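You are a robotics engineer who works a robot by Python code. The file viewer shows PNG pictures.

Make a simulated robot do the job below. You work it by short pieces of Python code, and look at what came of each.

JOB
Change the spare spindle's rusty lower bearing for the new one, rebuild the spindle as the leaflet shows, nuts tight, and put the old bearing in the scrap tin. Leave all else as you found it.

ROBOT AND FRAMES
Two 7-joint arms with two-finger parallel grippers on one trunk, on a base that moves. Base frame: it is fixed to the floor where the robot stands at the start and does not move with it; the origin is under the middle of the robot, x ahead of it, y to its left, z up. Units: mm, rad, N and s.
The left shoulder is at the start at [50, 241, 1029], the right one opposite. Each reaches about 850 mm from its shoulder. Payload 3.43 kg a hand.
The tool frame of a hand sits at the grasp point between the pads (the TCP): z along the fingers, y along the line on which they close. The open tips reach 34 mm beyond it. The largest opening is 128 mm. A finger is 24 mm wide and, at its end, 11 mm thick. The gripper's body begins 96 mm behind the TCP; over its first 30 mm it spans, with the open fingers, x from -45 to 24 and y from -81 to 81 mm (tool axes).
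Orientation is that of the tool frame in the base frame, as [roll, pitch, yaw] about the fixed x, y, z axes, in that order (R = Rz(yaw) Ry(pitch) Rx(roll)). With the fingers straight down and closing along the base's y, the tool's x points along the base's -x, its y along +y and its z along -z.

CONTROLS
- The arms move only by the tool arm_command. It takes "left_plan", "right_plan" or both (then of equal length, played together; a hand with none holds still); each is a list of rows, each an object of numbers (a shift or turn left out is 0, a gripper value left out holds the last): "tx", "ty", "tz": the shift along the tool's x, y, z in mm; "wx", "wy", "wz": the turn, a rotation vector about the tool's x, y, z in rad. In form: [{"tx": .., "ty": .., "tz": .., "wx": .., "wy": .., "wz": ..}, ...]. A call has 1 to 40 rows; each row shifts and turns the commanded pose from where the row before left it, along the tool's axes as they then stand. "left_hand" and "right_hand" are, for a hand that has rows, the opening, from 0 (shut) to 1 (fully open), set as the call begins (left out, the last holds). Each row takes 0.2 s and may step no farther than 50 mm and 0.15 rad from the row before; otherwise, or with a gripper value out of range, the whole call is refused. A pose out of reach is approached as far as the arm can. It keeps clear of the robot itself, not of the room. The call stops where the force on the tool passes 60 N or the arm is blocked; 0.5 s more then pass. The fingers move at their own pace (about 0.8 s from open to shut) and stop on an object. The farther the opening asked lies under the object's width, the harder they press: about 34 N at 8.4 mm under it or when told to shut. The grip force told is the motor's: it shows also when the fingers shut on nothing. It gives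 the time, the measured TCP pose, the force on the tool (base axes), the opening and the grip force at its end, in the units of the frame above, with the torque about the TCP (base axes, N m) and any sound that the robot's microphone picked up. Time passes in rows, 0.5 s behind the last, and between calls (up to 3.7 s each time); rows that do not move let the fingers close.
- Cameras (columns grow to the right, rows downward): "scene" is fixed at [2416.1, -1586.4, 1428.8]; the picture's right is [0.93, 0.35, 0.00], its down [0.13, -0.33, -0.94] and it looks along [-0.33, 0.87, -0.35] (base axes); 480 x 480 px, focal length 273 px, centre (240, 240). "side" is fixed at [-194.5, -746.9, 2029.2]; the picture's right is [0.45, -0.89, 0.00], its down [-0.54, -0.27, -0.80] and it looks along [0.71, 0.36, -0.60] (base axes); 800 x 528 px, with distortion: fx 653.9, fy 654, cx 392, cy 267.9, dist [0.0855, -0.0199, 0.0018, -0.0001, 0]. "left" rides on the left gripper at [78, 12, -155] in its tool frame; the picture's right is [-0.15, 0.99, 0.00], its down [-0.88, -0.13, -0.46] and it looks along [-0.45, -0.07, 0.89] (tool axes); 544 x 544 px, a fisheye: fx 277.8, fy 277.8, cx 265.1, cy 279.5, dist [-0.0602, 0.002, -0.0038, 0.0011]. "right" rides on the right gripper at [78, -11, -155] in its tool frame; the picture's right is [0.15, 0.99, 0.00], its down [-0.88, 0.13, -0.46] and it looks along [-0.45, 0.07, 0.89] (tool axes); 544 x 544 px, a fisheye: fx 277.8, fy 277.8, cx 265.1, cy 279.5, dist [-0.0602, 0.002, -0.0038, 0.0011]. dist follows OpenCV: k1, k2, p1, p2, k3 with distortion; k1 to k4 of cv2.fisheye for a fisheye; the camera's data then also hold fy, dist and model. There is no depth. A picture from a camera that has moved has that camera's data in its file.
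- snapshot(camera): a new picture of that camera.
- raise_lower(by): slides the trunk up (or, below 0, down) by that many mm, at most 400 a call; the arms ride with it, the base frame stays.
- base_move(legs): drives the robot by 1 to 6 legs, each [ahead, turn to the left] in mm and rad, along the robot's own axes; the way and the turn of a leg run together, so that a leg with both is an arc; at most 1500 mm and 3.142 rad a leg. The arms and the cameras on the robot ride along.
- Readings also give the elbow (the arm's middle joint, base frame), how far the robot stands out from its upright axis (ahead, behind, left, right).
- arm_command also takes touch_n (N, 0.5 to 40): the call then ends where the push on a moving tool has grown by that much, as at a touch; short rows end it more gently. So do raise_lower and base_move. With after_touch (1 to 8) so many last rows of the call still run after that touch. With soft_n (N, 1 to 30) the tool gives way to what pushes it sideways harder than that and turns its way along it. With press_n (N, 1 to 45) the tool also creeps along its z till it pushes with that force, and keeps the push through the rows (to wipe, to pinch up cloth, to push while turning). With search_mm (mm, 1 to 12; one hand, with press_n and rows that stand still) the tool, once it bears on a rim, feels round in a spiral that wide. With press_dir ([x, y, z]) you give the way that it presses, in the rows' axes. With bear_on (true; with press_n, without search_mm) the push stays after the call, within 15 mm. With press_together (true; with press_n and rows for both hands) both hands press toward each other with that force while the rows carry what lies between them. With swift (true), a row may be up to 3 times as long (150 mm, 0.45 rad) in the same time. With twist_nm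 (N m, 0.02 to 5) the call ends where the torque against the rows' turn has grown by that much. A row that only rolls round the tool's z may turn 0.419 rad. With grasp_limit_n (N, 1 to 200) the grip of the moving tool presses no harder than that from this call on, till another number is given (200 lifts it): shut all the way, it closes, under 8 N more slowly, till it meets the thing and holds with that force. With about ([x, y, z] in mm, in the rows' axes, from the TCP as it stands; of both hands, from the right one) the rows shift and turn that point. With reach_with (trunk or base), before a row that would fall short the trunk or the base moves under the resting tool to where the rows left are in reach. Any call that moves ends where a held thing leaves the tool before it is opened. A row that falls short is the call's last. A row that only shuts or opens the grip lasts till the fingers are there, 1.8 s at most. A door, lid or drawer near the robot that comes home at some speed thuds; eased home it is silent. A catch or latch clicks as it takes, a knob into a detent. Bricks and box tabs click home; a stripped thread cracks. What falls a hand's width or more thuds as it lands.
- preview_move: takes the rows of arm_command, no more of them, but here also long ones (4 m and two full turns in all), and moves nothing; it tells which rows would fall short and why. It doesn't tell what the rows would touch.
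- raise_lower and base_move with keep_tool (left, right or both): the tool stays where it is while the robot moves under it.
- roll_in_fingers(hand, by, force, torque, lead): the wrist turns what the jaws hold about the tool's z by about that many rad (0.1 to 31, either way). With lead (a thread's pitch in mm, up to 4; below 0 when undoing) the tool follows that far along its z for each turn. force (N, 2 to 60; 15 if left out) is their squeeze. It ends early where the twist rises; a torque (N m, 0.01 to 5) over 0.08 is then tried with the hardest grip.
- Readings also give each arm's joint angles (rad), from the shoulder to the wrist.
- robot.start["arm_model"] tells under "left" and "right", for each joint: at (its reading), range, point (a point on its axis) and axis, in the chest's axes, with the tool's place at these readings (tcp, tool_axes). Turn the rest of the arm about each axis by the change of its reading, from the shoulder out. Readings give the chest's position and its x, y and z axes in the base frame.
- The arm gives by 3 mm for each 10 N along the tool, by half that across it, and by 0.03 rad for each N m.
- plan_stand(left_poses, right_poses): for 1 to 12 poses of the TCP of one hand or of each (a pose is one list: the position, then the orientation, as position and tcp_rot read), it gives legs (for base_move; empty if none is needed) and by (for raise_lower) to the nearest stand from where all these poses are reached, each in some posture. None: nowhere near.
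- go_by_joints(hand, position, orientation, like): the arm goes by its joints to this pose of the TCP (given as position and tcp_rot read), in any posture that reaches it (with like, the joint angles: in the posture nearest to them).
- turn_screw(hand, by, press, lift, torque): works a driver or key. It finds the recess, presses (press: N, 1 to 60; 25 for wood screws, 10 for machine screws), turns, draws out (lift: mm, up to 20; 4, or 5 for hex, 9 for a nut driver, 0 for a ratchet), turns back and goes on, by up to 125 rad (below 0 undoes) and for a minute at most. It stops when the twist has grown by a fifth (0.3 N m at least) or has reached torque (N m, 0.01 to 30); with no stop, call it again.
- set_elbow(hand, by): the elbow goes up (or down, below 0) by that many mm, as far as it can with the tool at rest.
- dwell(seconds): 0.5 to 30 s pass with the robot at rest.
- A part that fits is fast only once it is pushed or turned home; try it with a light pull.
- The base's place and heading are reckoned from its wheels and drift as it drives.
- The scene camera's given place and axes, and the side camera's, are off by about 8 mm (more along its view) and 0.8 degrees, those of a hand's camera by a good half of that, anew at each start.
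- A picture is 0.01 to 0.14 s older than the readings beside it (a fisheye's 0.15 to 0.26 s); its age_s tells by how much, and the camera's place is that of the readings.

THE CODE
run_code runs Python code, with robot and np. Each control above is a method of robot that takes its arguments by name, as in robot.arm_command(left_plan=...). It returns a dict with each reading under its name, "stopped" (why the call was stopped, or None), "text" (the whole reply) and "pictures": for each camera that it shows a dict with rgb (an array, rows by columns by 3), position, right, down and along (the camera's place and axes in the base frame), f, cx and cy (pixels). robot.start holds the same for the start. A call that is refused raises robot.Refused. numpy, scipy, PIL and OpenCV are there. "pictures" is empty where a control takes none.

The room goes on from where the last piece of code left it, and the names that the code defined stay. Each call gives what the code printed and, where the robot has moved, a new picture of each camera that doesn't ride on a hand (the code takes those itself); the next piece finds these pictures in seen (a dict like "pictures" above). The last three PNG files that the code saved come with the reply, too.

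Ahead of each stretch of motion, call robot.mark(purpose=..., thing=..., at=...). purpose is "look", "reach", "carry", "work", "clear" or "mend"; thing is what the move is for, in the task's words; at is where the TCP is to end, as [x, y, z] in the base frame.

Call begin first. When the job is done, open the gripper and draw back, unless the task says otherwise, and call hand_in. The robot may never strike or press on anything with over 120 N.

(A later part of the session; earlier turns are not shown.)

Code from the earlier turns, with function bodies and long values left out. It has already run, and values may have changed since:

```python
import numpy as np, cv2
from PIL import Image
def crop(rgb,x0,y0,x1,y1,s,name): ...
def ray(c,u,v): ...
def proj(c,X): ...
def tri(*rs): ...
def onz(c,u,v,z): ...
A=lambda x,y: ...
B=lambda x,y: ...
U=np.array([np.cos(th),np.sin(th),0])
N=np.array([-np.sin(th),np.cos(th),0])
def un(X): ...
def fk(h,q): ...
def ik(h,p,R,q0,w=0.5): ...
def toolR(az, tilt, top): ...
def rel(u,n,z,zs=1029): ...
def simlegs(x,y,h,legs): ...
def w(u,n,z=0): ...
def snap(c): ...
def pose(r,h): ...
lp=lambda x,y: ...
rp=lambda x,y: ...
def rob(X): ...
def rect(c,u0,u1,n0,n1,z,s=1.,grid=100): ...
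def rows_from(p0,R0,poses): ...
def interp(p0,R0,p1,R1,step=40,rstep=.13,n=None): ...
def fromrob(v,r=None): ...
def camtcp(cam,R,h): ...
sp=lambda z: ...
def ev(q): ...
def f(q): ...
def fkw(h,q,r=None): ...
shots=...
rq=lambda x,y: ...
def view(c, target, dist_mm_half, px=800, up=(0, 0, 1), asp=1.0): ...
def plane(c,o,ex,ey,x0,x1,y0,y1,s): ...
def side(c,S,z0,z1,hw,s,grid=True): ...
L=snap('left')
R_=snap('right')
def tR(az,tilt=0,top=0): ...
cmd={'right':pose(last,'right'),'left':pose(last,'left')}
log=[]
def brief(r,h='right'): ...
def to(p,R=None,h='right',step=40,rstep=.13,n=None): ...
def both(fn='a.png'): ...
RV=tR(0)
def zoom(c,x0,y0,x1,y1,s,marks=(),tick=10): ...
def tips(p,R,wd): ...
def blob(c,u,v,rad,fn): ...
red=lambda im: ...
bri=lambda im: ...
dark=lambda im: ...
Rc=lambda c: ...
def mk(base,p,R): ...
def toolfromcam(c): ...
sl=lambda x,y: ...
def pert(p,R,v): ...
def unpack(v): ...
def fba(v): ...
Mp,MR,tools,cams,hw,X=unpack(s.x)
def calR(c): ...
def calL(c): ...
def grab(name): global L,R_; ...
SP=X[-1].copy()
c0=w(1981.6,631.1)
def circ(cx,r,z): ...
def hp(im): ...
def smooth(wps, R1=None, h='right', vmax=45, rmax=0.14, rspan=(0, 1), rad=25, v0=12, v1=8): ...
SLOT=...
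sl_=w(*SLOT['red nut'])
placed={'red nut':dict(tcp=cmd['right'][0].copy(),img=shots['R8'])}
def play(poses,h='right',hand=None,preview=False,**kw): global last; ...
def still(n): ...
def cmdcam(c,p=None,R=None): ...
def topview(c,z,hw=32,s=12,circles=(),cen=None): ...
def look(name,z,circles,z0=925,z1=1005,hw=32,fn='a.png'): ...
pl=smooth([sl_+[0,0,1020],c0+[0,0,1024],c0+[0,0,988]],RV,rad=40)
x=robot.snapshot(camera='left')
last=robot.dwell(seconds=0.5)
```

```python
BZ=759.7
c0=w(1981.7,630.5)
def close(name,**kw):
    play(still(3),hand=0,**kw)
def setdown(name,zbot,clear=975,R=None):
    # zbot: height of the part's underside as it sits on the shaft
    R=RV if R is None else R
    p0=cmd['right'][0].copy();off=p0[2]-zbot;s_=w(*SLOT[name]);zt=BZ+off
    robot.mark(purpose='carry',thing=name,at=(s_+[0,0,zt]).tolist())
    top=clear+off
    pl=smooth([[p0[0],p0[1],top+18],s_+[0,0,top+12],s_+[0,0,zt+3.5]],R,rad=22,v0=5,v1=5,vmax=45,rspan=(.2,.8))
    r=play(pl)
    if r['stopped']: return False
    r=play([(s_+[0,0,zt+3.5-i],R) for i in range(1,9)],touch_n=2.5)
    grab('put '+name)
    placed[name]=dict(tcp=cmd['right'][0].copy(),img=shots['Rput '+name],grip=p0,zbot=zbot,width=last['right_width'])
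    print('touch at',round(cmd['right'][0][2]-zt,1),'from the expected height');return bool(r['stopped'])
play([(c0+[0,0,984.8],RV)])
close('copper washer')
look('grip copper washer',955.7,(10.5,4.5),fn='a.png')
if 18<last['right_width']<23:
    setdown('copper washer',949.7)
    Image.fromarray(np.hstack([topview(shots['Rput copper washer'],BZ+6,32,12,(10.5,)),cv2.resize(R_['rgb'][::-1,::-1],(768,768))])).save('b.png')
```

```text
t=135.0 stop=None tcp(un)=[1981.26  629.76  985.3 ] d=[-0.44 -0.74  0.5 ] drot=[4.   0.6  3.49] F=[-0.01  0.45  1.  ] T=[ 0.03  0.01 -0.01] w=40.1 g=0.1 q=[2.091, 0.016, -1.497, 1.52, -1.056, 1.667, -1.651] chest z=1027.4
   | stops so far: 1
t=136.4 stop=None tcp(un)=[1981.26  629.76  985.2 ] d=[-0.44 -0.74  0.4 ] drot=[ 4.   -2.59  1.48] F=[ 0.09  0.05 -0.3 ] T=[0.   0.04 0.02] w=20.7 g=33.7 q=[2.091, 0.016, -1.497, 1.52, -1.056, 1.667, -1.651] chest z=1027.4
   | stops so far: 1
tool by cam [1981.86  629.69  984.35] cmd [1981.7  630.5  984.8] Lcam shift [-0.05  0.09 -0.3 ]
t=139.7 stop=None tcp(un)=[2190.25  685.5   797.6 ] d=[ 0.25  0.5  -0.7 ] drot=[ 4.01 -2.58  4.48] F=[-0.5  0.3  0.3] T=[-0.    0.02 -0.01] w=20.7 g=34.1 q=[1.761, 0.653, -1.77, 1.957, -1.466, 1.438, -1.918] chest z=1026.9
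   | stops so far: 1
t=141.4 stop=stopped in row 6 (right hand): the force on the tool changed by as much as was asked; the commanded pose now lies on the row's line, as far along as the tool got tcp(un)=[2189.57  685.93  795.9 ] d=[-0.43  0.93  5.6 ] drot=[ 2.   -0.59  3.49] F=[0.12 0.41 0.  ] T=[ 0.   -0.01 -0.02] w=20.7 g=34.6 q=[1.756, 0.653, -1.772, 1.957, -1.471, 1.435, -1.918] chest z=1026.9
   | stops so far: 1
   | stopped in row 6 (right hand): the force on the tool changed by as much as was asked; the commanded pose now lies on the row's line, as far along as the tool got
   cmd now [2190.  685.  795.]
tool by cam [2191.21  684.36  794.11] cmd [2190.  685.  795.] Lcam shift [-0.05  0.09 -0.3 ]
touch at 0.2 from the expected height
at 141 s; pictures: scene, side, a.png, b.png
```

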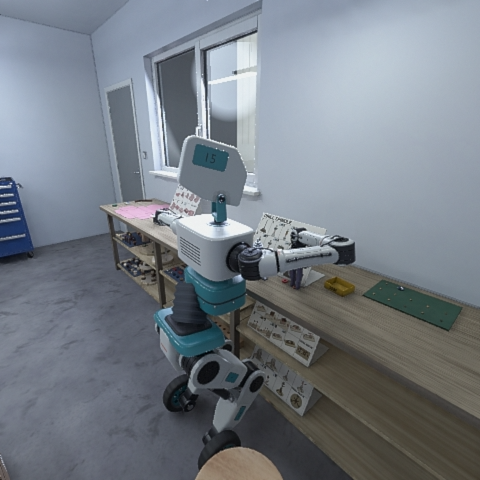

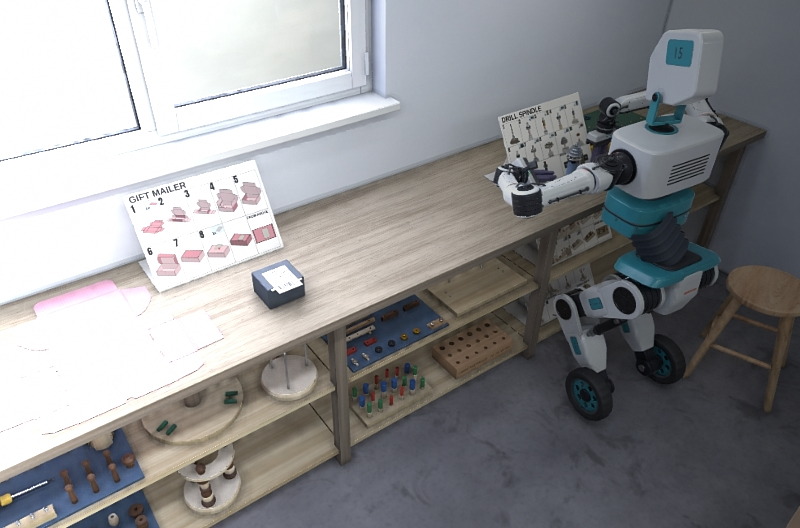

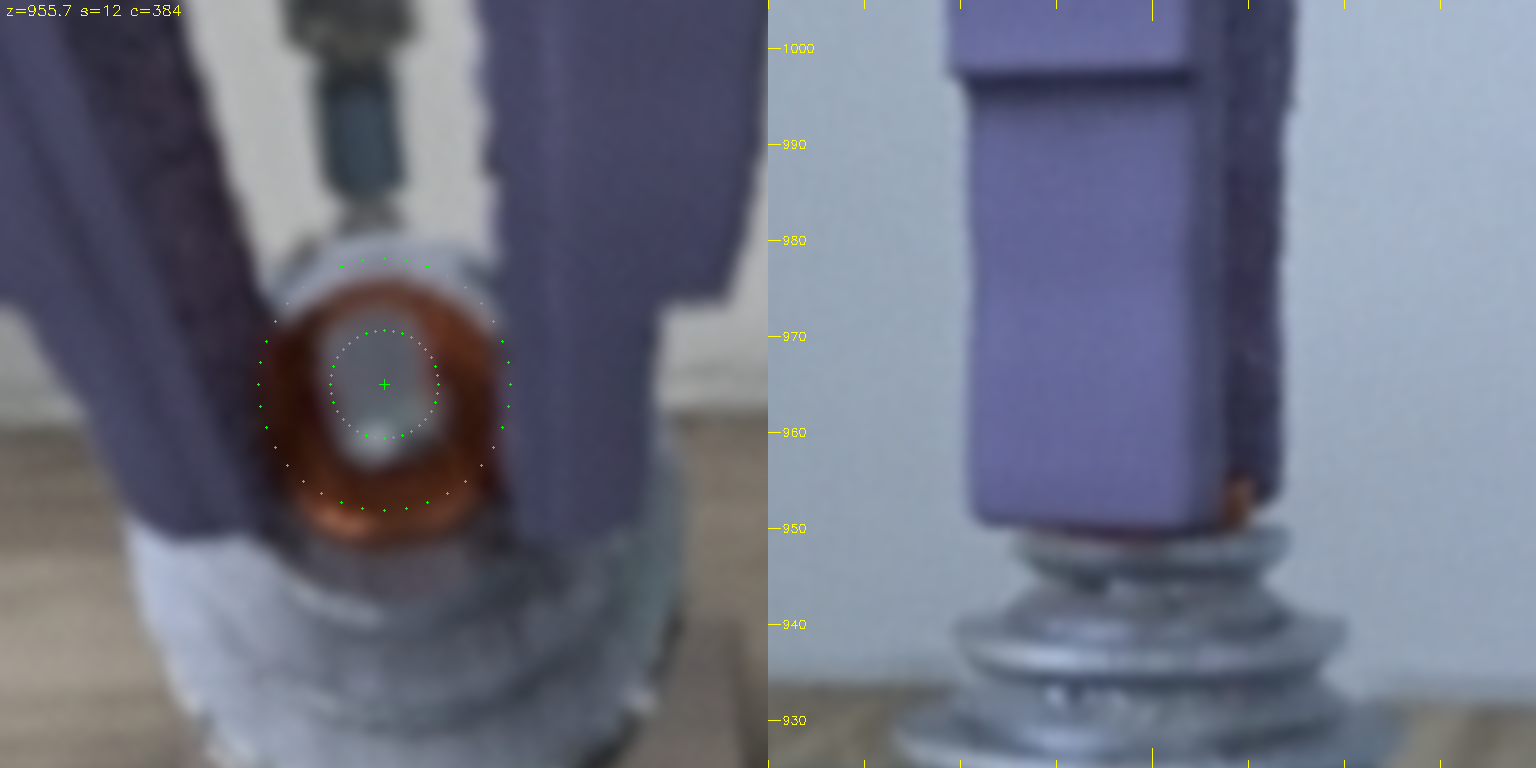

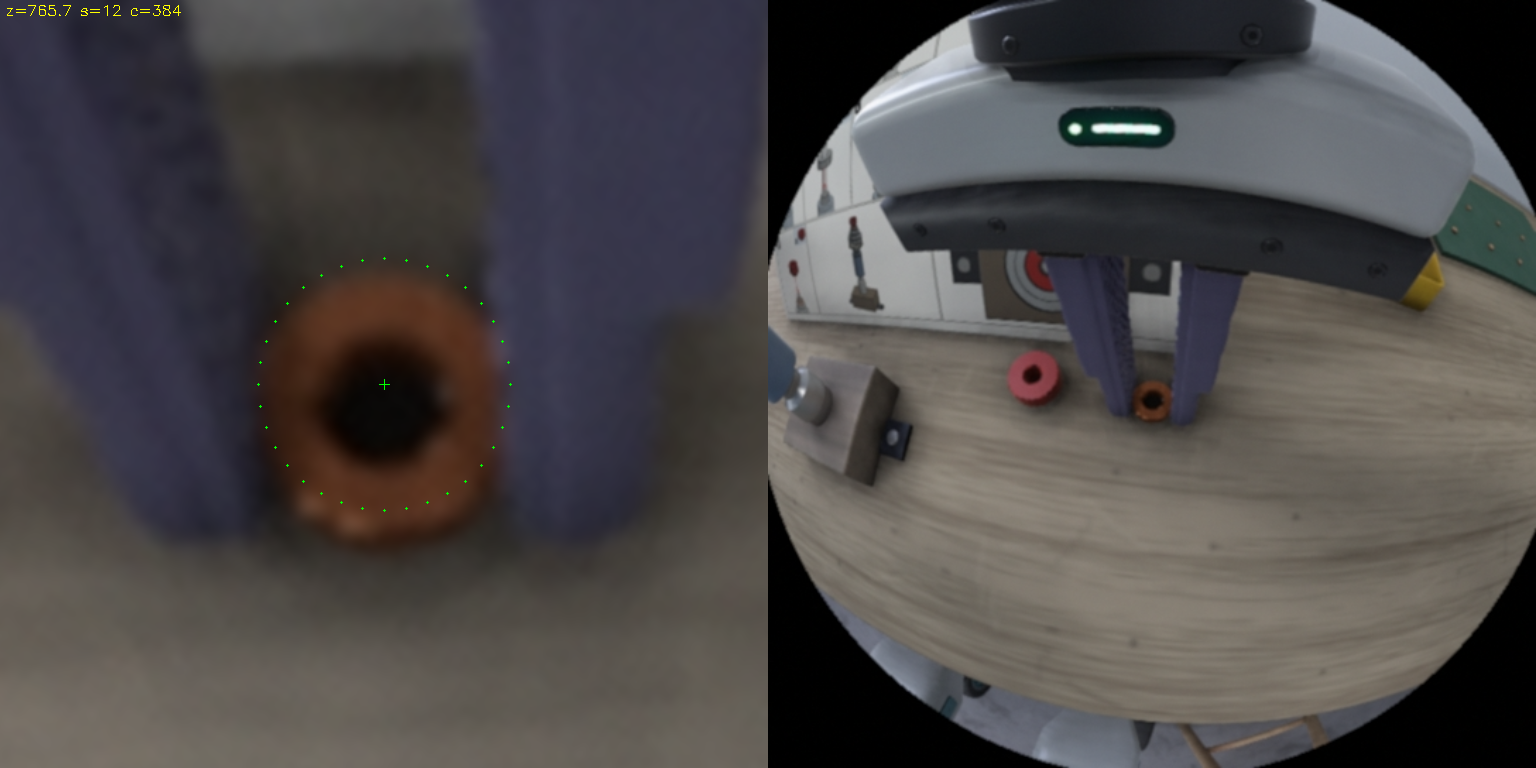

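```python
c0=w(1981.7,629.1)
placed['copper washer']['off']=w(0,-1.4)
def fetch(prev,name,ztip,width,R=None):
    R=RV if R is None else R
    p0=cmd['right'][0].copy()
    robot.mark(purpose='clear',thing=prev,at=(p0+[0,0,60]).tolist())
    play(still(2),hand=(last['right_width']+13)/128)
    tg=c0+[0,0,ztip+34]
    robot.mark(purpose='reach',thing=name,at=tg.tolist())
    pl=smooth([[p0[0],p0[1],1018],c0+[0,0,1024],tg],R,rad=32,rspan=(.2,.7),v1=6)
    return play(pl+[pl[-1]],hand=(width+13)/128)
fetch('copper washer','pulley',921.0,54)
look('pre pulley',949.5,(14.5,),z0=890,z1=970,hw=42)
```

```text
t=142.4 stop=None tcp(un)=[2189.57  685.93  795.9 ] d=[-0.43  0.93  0.9 ] drot=[ 2.   -0.59  3.49] F=[ 0.06 -0.54 -0.6 ] T=[-0.02 -0.   -0.02] w=33.9 g=0.0 q=[1.756, 0.653, -1.772, 1.957, -1.471, 1.435, -1.918] chest z=1026.9
   | stops so far: 1
t=145.6 stop=None tcp(un)=[1982.12  629.42  955.2 ] d=[0.42 0.32 0.2 ] drot=[ 4.   -0.59  3.49] F=[-0.42  0.57 -0.3 ] T=[-0.    0.01 -0.02] w=66.6 g=0.1 q=[2.077, 0.024, -1.56, 1.585, -1.068, 1.587, -1.634] chest z=1025.8
   | stops so far: 1
tool by cam [1982.5   628.53  954.8 ] cmd [1981.7  629.1  955. ] Lcam shift [ 0.04  0.14 -0.3 ]
at 146 s; pictures: scene, side, a.png
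```

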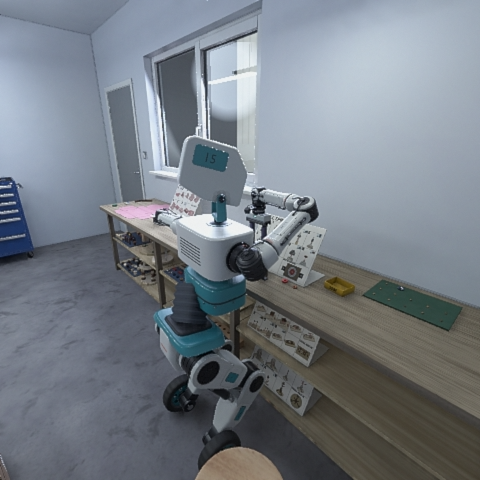

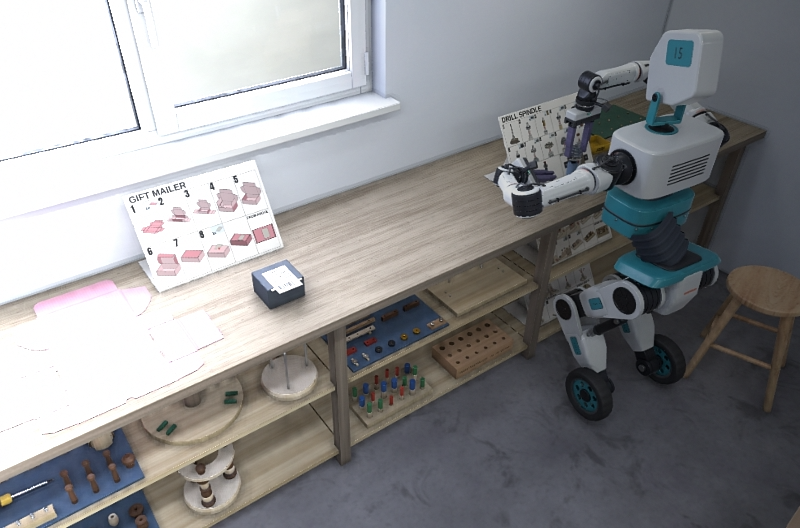

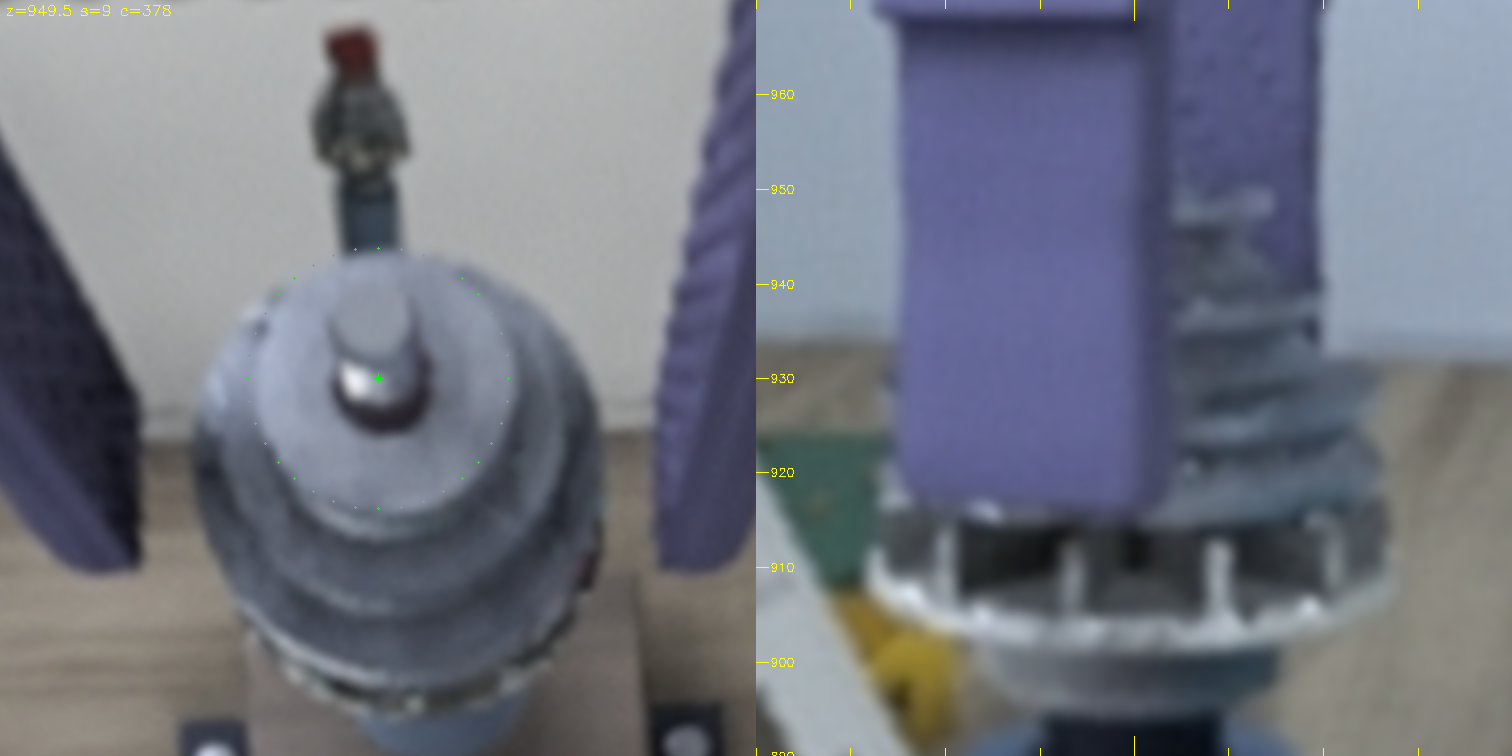

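```python
pp=(c0+w(0.4,-0.2,954.6),RV)
play([pp]*3,hand=0)
look('grip pulley',949.5,(14.5,),z0=890,z1=970,hw=42)
if 48<last['right_width']<57 and np.linalg.norm(last['right_force'])<10:
    setdown('pulley',919.6)
    Image.fromarray(np.hstack([topview(shots['Rput pulley'],BZ+30,42,9,(14.5,)),side(L,SP,880,970,40,8.4)])).save('b.png')
```

```text
t=146.7 stop=None tcp(un)=[1982.2   629.47  955.1 ] d=[0.1  0.57 0.5 ] drot=[ 4.   -0.59  3.49] F=[-0.12 -0.41  0.  ] T=[0.01 0.03 0.04] w=53.0 g=33.8 q=[2.077, 0.024, -1.56, 1.587, -1.068, 1.587, -1.632] chest z=1025.8
   | stops so far: 1
tool by cam [1982.59  628.52  954.71] cmd [1982.1  628.9  954.6] Lcam shift [-0.05  0.09 -0.3 ]
t=150.5 stop=None tcp(un)=[2270.3   684.91  798.4 ] d=[ 0.3  -0.09  0.2 ] drot=[ 4.   -0.59  3.49] F=[ 0.19 -0.35 -0.6 ] T=[0.04 0.02 0.02] w=53.0 g=33.6 q=[1.777, 0.887, -1.796, 1.998, -1.485, 1.457, -2.108] chest z=1025.5
   | stops so far: 1
t=152.2 stop=stopped in row 6 (right hand): the force on the tool changed by as much as was asked; the commanded pose now lies on the row's line, as far along as the tool got tcp(un)=[2270.5   684.11  794.7 ] d=[ 0.5  -0.89  4.5 ] drot=[ 4.   -0.59  3.49] F=[ 0.67  0.24 -0.2 ] T=[-0.03  0.02  0.03] w=53.0 g=33.5 q=[1.77, 0.887, -1.798, 1.998, -1.491, 1.452, -2.108] chest z=1025.5
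   | stops so far: 1
   | stopped in row 6 (right hand): the force on the tool changed by as much as was asked; the commanded pose now lies on the row's line, as far along as the tool got
   cmd now [2270.    685.    793.99]
tool by cam [2271.54  685.15  793.28] cmd [2270.    685.    793.99] Lcam shift [-0.05  0.09 -0.3 ]
touch at -0.7 from the expected height
at 152 s; pictures: scene, side, a.png, b.png
```

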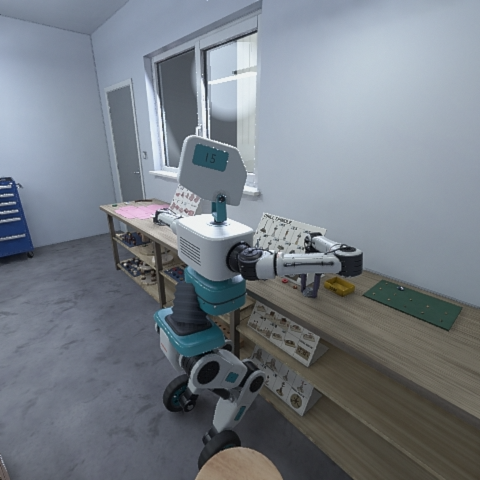

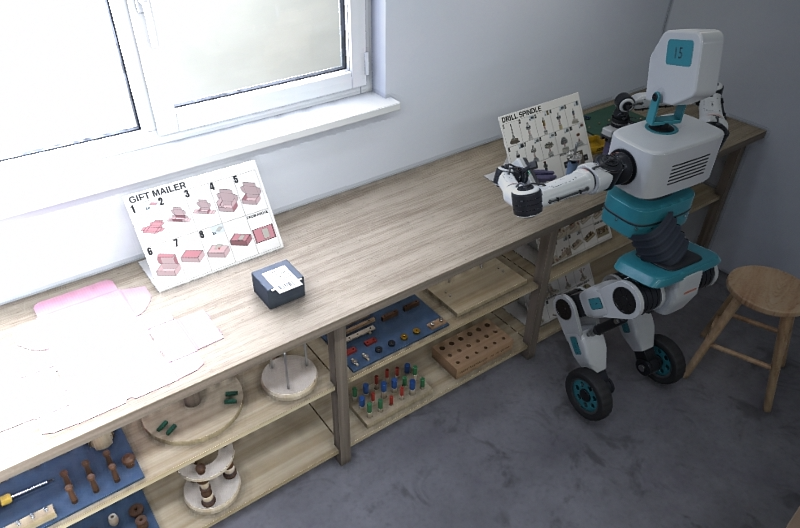

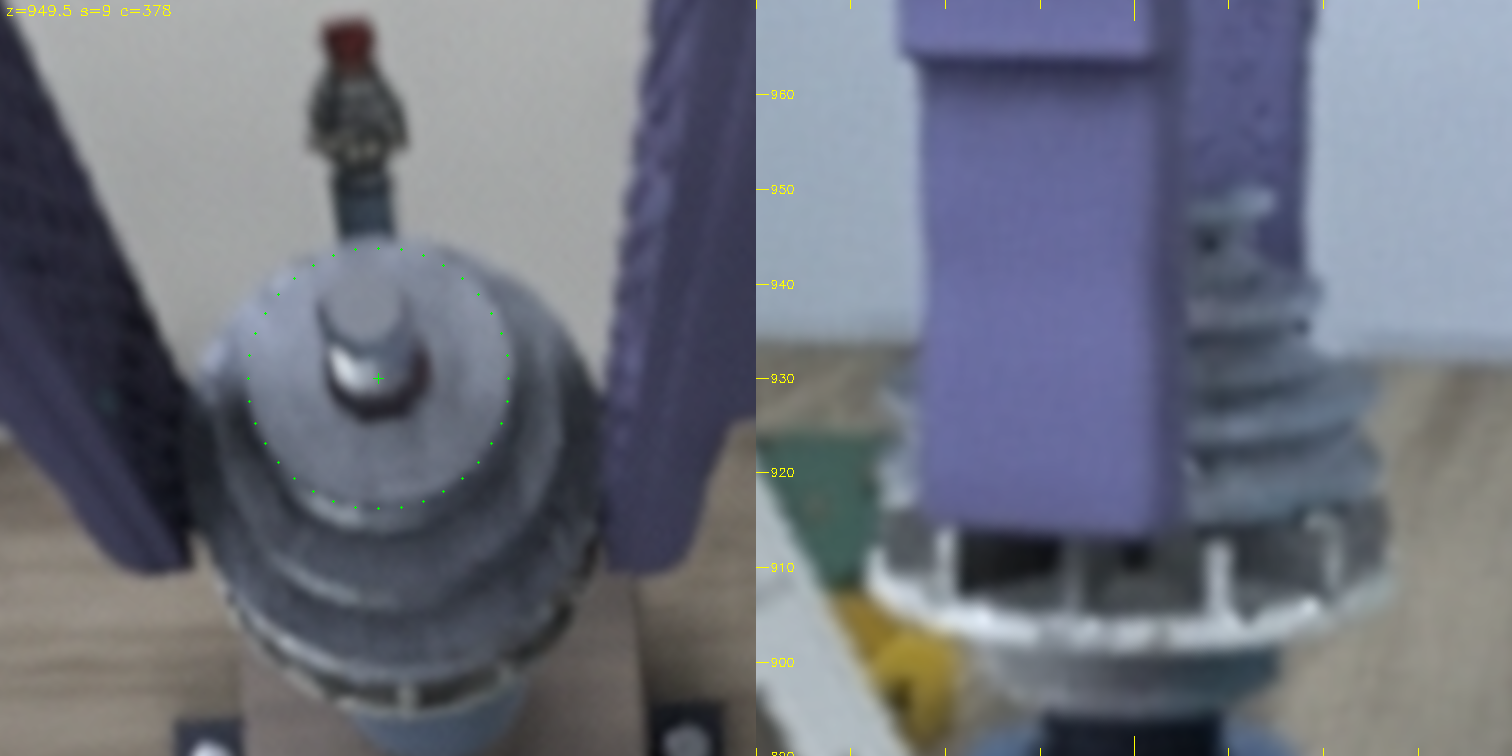

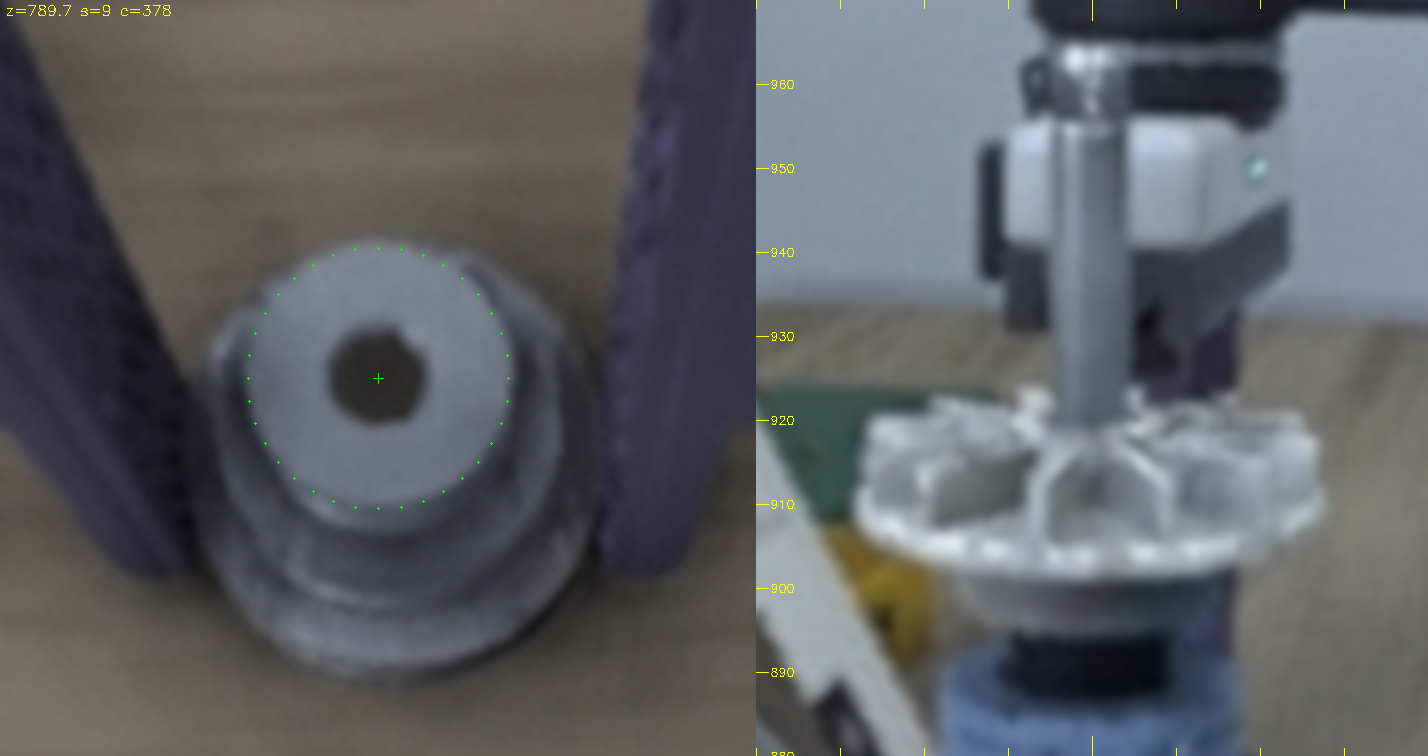

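```python
c0=w(1981.9,629.3)
fetch('pulley','fan',908.7,55)
close('fan')
look('grip fan',919.6,(27,5),z0=880,z1=960,hw=42)
if 49<last['right_width']<58 and np.linalg.norm(last['right_force'])<10:
    setdown('fan',908.4)
    Image.fromarray(np.hstack([topview(shots['Rput fan'],BZ+11,42,9,(27,5)),side(L,SP,880,970,40,8.4)])).save('b.png')
```

```text
t=153.1 stop=None tcp(un)=[2270.5   684.11  794.6 ] d=[ 0.5  -0.89  0.61] drot=[ 4.   -0.59  3.49] F=[-0.18  0.13  0.6 ] T=[ 0.01  0.02 -0.01] w=66.5 g=0.0 q=[1.77, 0.887, -1.798, 1.998, -1.491, 1.452, -2.108] chest z=1025.5
   | stops so far: 1
t=156.6 stop=None tcp(un)=[1982.01  628.12  941.8 ] d=[ 0.11 -1.18 -0.9 ] drot=[ 1.   -0.59  3.49] F=[-0.14  0.04 -0.9 ] T=[ 0.01  0.02 -0.03] w=68.4 g=0.0 q=[2.11, 0.024, -1.632, 1.606, -1.035, 1.515, -1.651] chest z=1027.9
   | stops so far: 1
t=157.8 stop=None tcp(un)=[1982.1   628.17  941.9 ] d=[ 0.2  -1.13 -0.8 ] drot=[ 1.   -0.59 -0.51] F=[0.62 0.33 0.2 ] T=[ 0.01 -0.   -0.01] w=54.5 g=34.1 q=[2.11, 0.024, -1.632, 1.606, -1.035, 1.515, -1.651] chest z=1027.9
   | stops so far: 1
tool by cam [1983.32  629.79  942.32] cmd [1981.9  629.3  942.7] Lcam shift [-0.05  0.09 -0.3 ]
t=162.0 stop=None tcp(un)=[2360.73  684.18  797.6 ] d=[ 0.73 -0.82  0.1 ] drot=[ 1.   -1.59  1.49] F=[-0.31 -0.28 -0.2 ] T=[-0.01 -0.02  0.  ] w=54.5 g=33.9 q=[1.868, 1.103, -1.915, 1.958, -1.48, 1.45, -2.372] chest z=1028.9
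   | stops so far: 1
t=163.6 stop=stopped in row 5 (right hand): the force on the tool changed by as much as was asked; the commanded pose now lies on the row's line, as far along as the tool got tcp(un)=[2359.86  684.96  796.  ] d=[-0.14 -0.04  6.5 ] drot=[ 1.   -1.59  1.49] F=[-0.01  0.45  0.3 ] T=[0.02 0.01 0.  ] w=54.5 g=33.6 q=[1.862, 1.103, -1.915, 1.957, -1.484, 1.445, -2.372] chest z=1028.8
   | stops so far: 1
   | stopped in row 5 (right hand): the force on the tool changed by as much as was asked; the commanded pose now lies on the row's line, as far along as the tool got
   cmd now [2360.    685.    795.57]
tool by cam [2360.72  686.25  795.14] cmd [2360.    685.    795.57] Lcam shift [-0.05  0.09 -0.3 ]
touch at 1.6 from the expected height
at 164 s; pictures: scene, side, a.png, b.png
```

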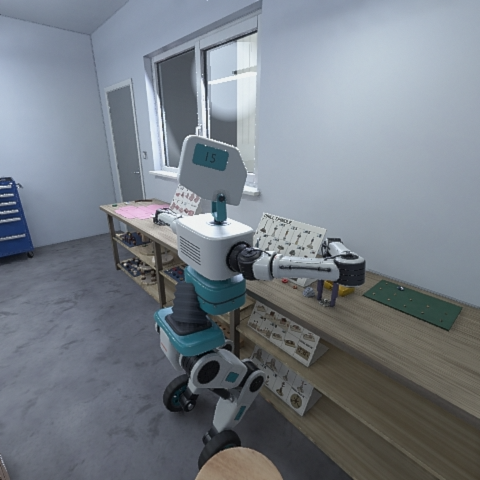

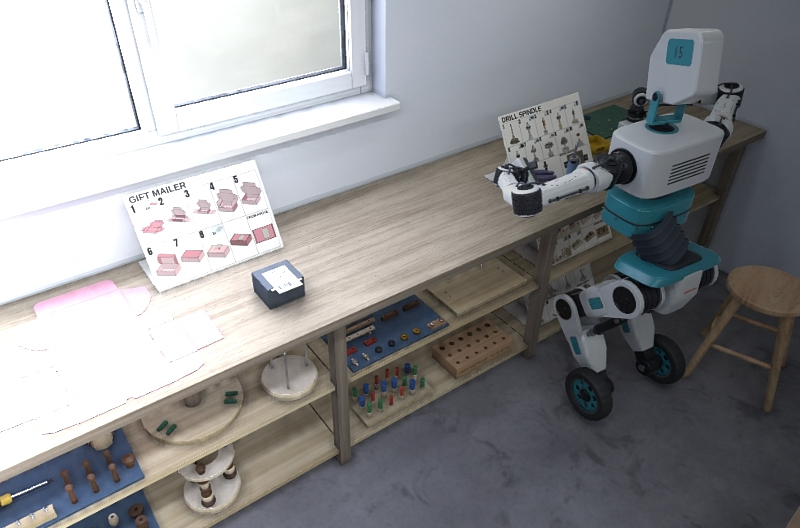

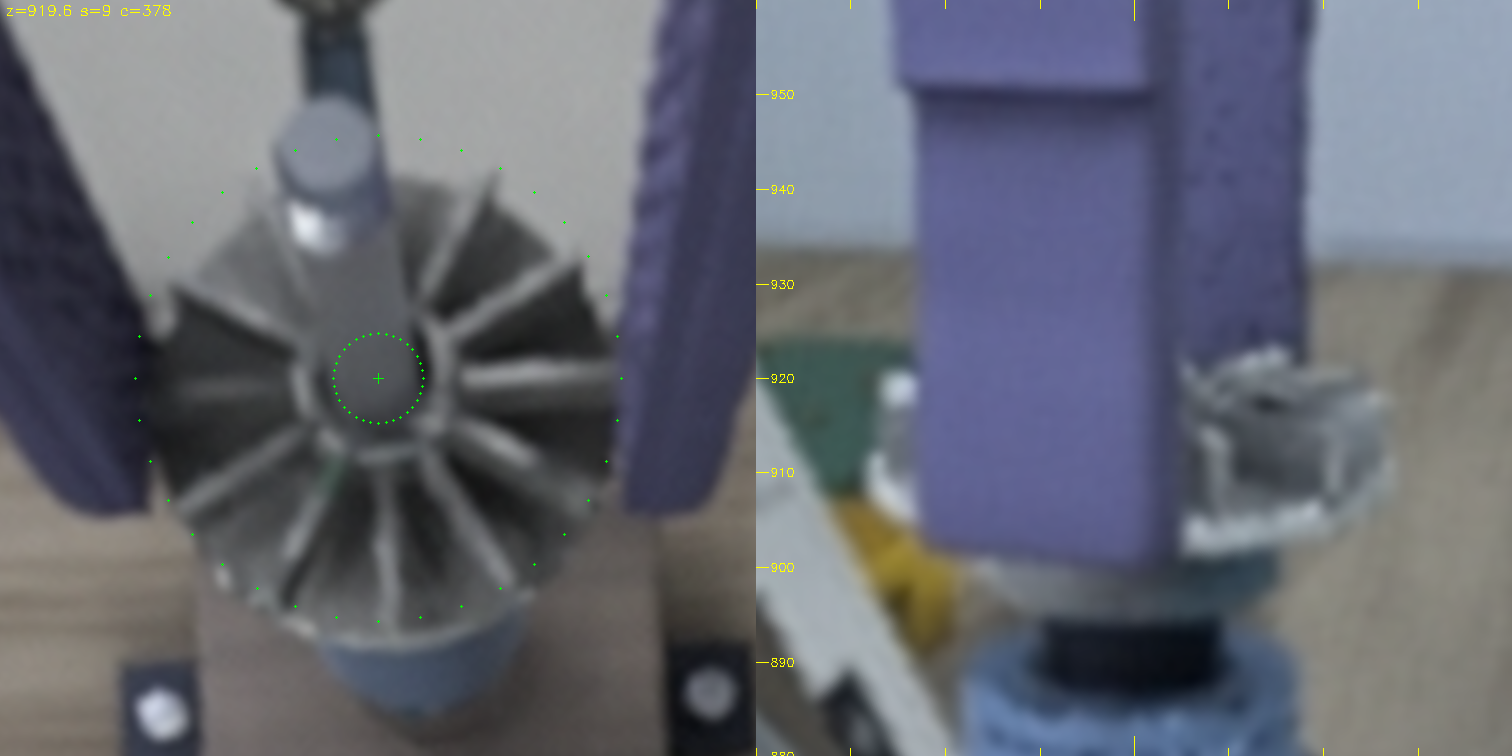

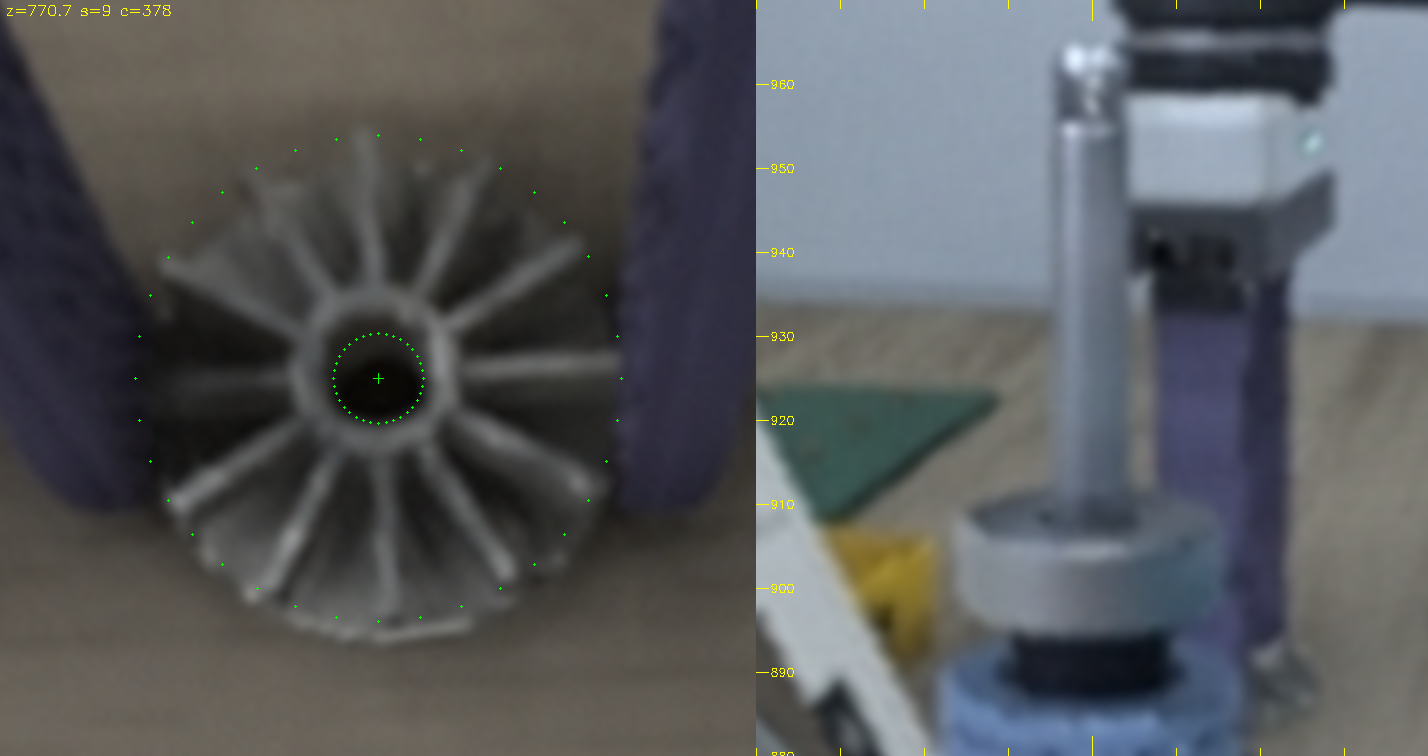

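```python
def fetch(prev,name,ztip,width,R=None,nstill=0):
    R=RV if R is None else R
    p0=cmd['right'][0].copy()
    robot.mark(purpose='clear',thing=prev,at=(p0+[0,0,60]).tolist())
    play(still(2),hand=(last['right_width']+13)/128)
    tg=c0+[0,0,ztip+34]
    robot.mark(purpose='reach',thing=name,at=tg.tolist())
    pl=smooth([[p0[0],p0[1],1018],c0+[0,0,1024],tg],R,rad=32,rspan=(.2,.7),v1=6)
    return play(pl+[pl[-1]]*nstill,hand=(width+13)/128)
fetch('fan','ring nut',899.5,31.5,nstill=2)
look('pre ring nut',908.3,(15.7,),z0=870,z1=950)
```

```text
t=164.3 stop=None tcp(un)=[2359.9   684.87  796.  ] d=[-0.1  -0.13  0.43] drot=[ 1.   -1.59  1.49] F=[ 0.47  0.82 -0.2 ] T=[-0.04  0.    0.02] w=67.4 g=0.1 q=[1.862, 1.103, -1.915, 1.957, -1.484, 1.445, -2.372] chest z=1028.9
   | stops so far: 1
t=168.4 stop=None tcp(un)=[1980.44  628.53  945.1 ] d=[-1.46 -0.77 11.6 ] drot=[ 7.    0.59 -0.51] F=[ 3.85 -0.22 26.6 ] T=[-0.04 -0.14  0.06] w=53.9 g=31.2 q=[2.162, 0.016, -1.684, 1.604, -0.986, 1.466, -1.677] chest z=1028.1
   | stops so far: 1
tool by cam [1981.53  628.1   944.57] cmd [1981.9  629.3  933.5] Lcam shift [ 0.16 -1.16 -0.7 ]
at 168 s; pictures: scene, side, a.png
```

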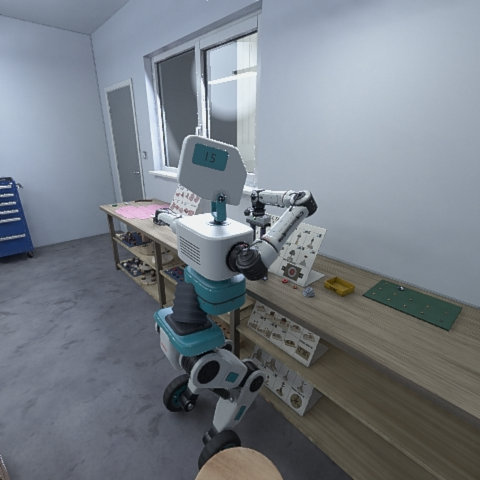

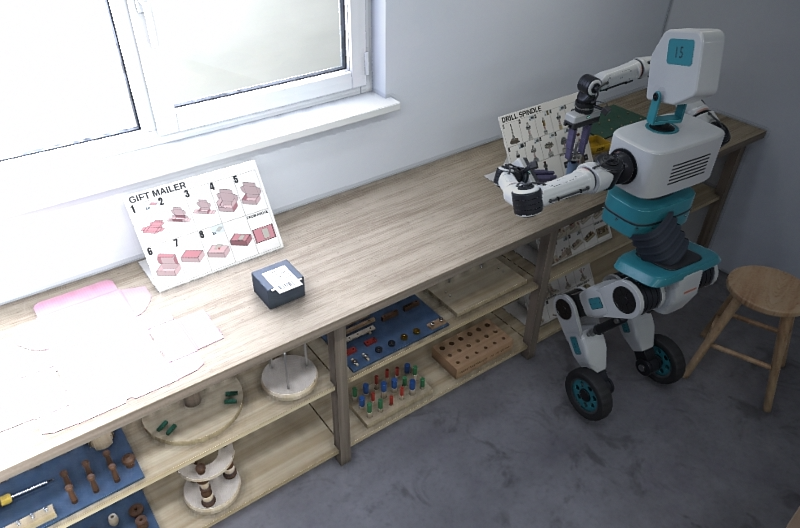

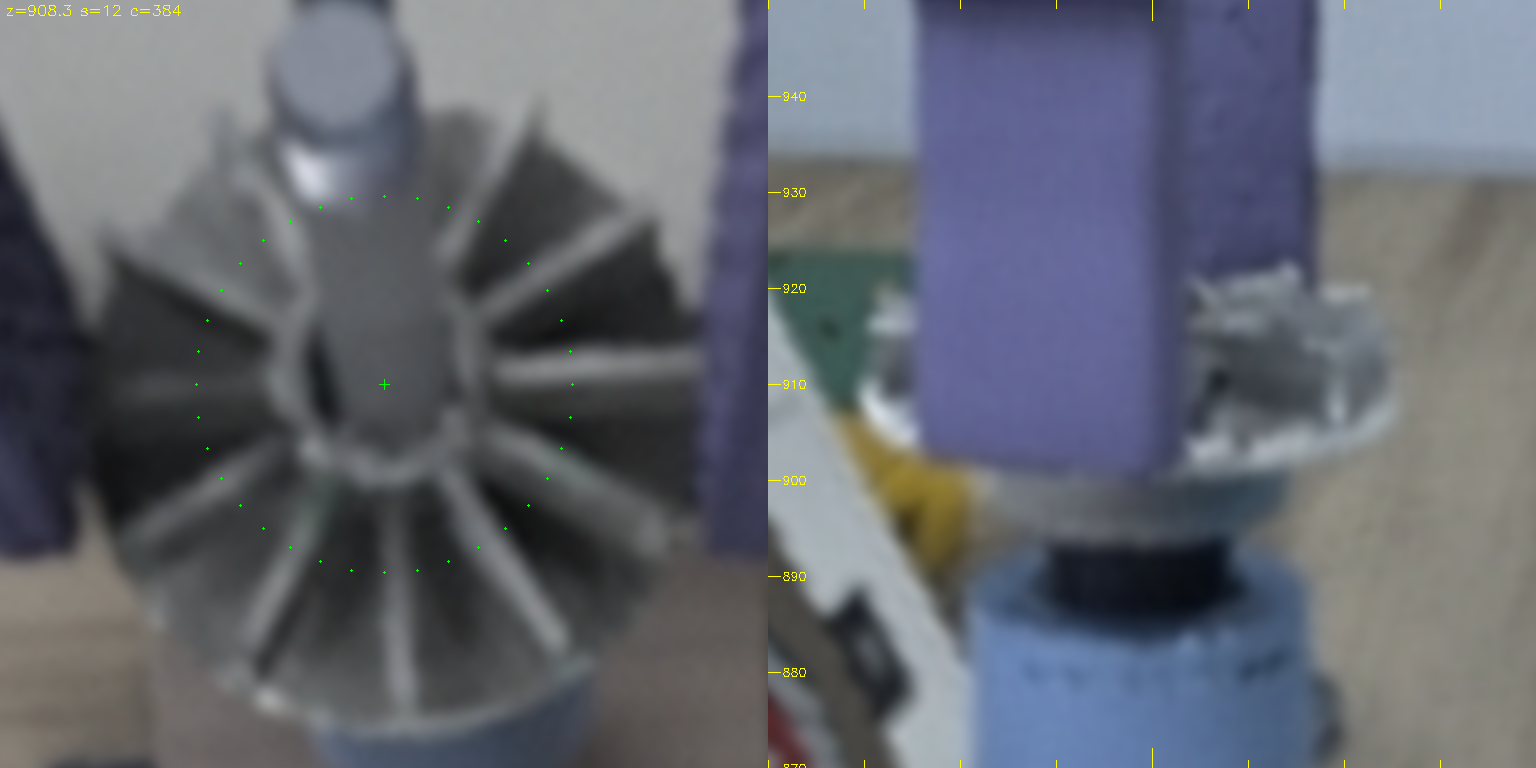

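```python
s_=w(*SLOT['fan']);p0=cmd['right'][0].copy()
robot.mark(purpose='mend',thing='fan',at=(s_+[0,0,795]).tolist())
pl=smooth([c0+[0,0,1027],s_+[0,0,1021],s_+[0,0,799]],RV,rad=22,v0=5,v1=5)
r=play(pl)
if not r['stopped']:
    play([(s_+[0,0,799-i],RV) for i in range(1,9)],touch_n=2.5)
grab('put fan');placed['fan'].update(tcp=cmd['right'][0].copy(),img=shots['Rput fan'])
Image.fromarray(np.hstack([topview(shots['Rput fan'],BZ+11,42,9,(27,5)),side(L,SP,880,970,40,8.4)])).save('b.png')
```

```text
t=172.6 stop=None tcp(un)=[2359.37  684.59  799.7 ] d=[-0.63 -0.41  0.7 ] drot=[ 2.   -2.59  1.49] F=[ 0.65  0.69 -0.4 ] T=[-0.02 -0.02 -0.02] w=53.9 g=31.7 q=[1.841, 1.105, -1.883, 1.96, -1.487, 1.461, -2.368] chest z=1029.5
   | stops so far: 1
t=174.0 stop=stopped in row 4 (right hand): the force on the tool changed by as much as was asked; the commanded pose now lies on the row's line, as far along as the tool got tcp(un)=[2359.51  686.25  795.6 ] d=[-0.49  1.25  4.6 ] drot=[ 2.   -1.59  0.49] F=[ 0.41 -0.12 -0.2 ] T=[0.04 0.01 0.  ] w=53.9 g=31.0 q=[1.836, 1.105, -1.885, 1.96, -1.492, 1.456, -2.368] chest z=1029.4
   | stops so far: 1
   | stopped in row 4 (right hand): the force on the tool changed by as much as was asked; the commanded pose now lies on the row's line, as far along as the tool got
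   cmd now [2360.    685.    795.38]
tool by cam [2359.67  684.56  795.15] cmd [2360.    685.    795.38] Lcam shift [-0.62 -0.33 -1.2 ]
at 174 s; pictures: scene, side, b.png
```

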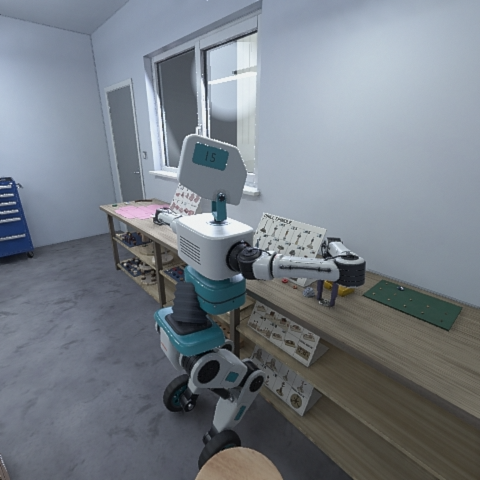

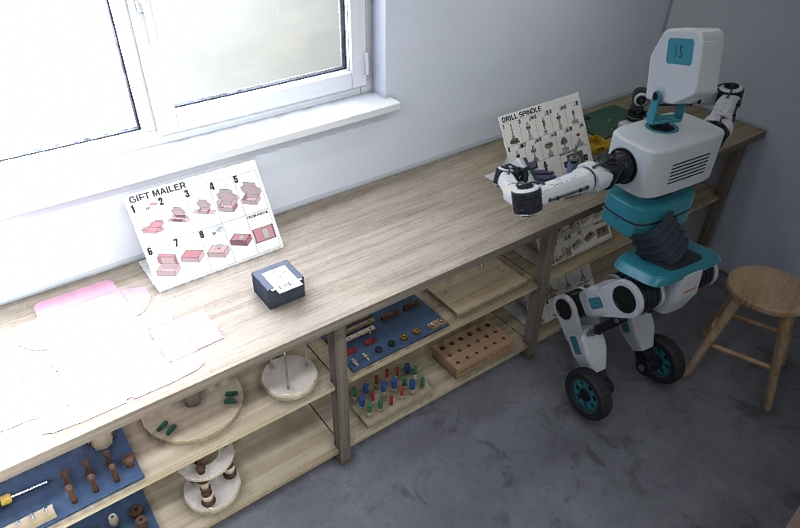

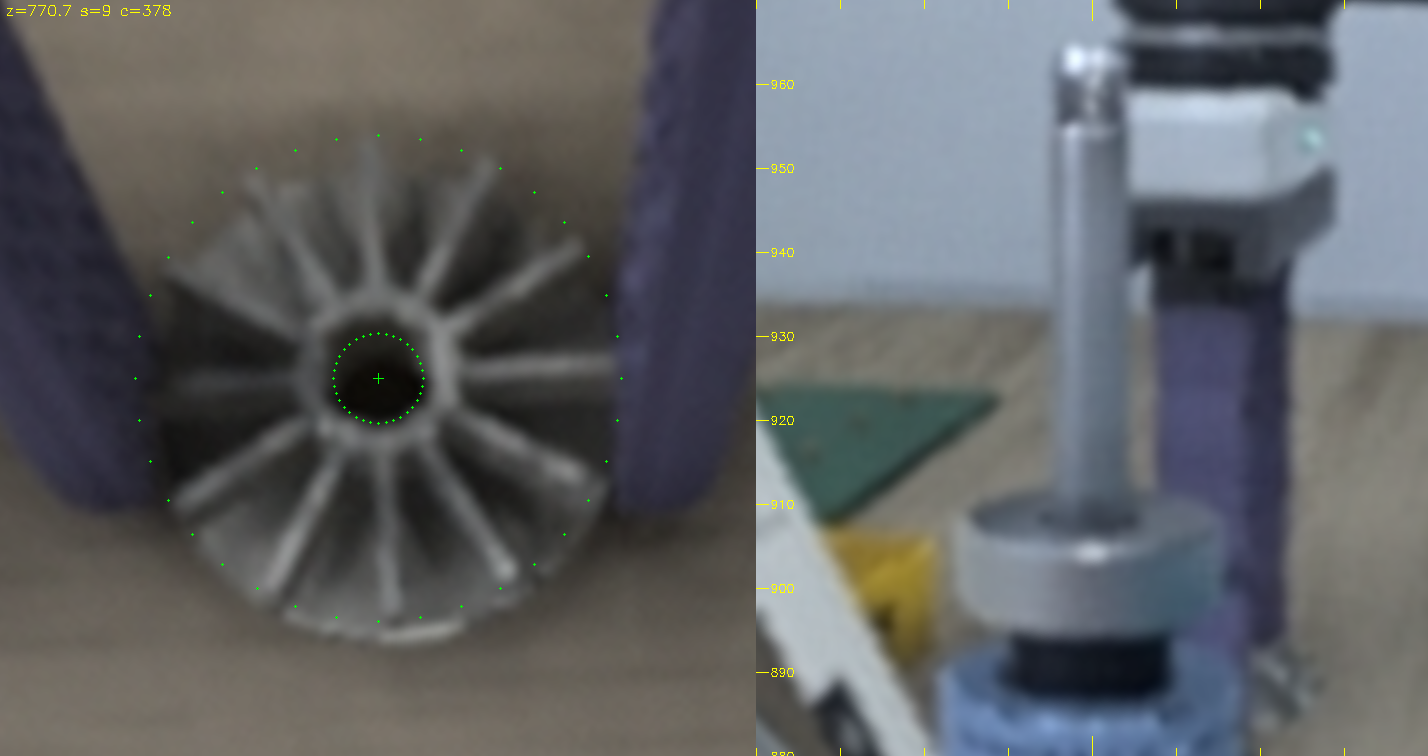

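```python
def fetch(prev,name,ztip,width,R=None,nstill=0):
    R=RV if R is None else R
    p0=cmd['right'][0].copy();wd=last['right_width']+13
    tg=c0+[0,0,ztip+34]
    robot.mark(purpose='clear',thing=prev,at=(c0+[0,0,1015]).tolist())
    r=play(still(3)+smooth([[p0[0],p0[1],1016],c0+[0,0,1018]],R,rad=45,rspan=(.2,.9),v0=6,v1=14),hand=wd/128)
    assert not r['stopped'] and r['right_finger_force']<2
    robot.mark(purpose='reach',thing=name,at=tg.tolist())
    pl=smooth([tg],R,v1=6)
    return play(pl+[pl[-1]]*nstill,hand=(width+13)/128)
fetch('fan','ring nut',899.5,31.5,nstill=2)
look('pre ring nut',908.3,(15.7,),z0=870,z1=950)
```

```text
t=178.7 stop=None tcp(un)=[1981.31  627.52 1017.3 ] d=[-0.59 -1.78 -0.7 ] drot=[ 2.   -2.59  0.49] F=[ 0.05 -0.09 -0.1 ] T=[-0.03  0.03  0.01] w=66.6 g=0.0 q=[2.222, 0.003, -1.567, 1.456, -0.925, 1.649, -1.721] chest z=1031.4
   | stops so far: 1
t=180.1 stop=None tcp(un)=[1982.37  628.09  934.5 ] d=[ 0.47 -1.21  1.  ] drot=[ 2.   -2.59  0.49] F=[ 0.41 -0.35  0.2 ] T=[-0.05 -0.01  0.01] w=45.0 g=0.0 q=[2.119, 0.019, -1.669, 1.621, -1.028, 1.473, -1.651] chest z=1030.9
   | stops so far: 1
tool by cam [1981.67  628.7   935.26] cmd [1981.9  629.3  933.5] Lcam shift [-0.62 -0.33 -1.1 ]
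at 180 s; pictures: scene, side, a.png
```

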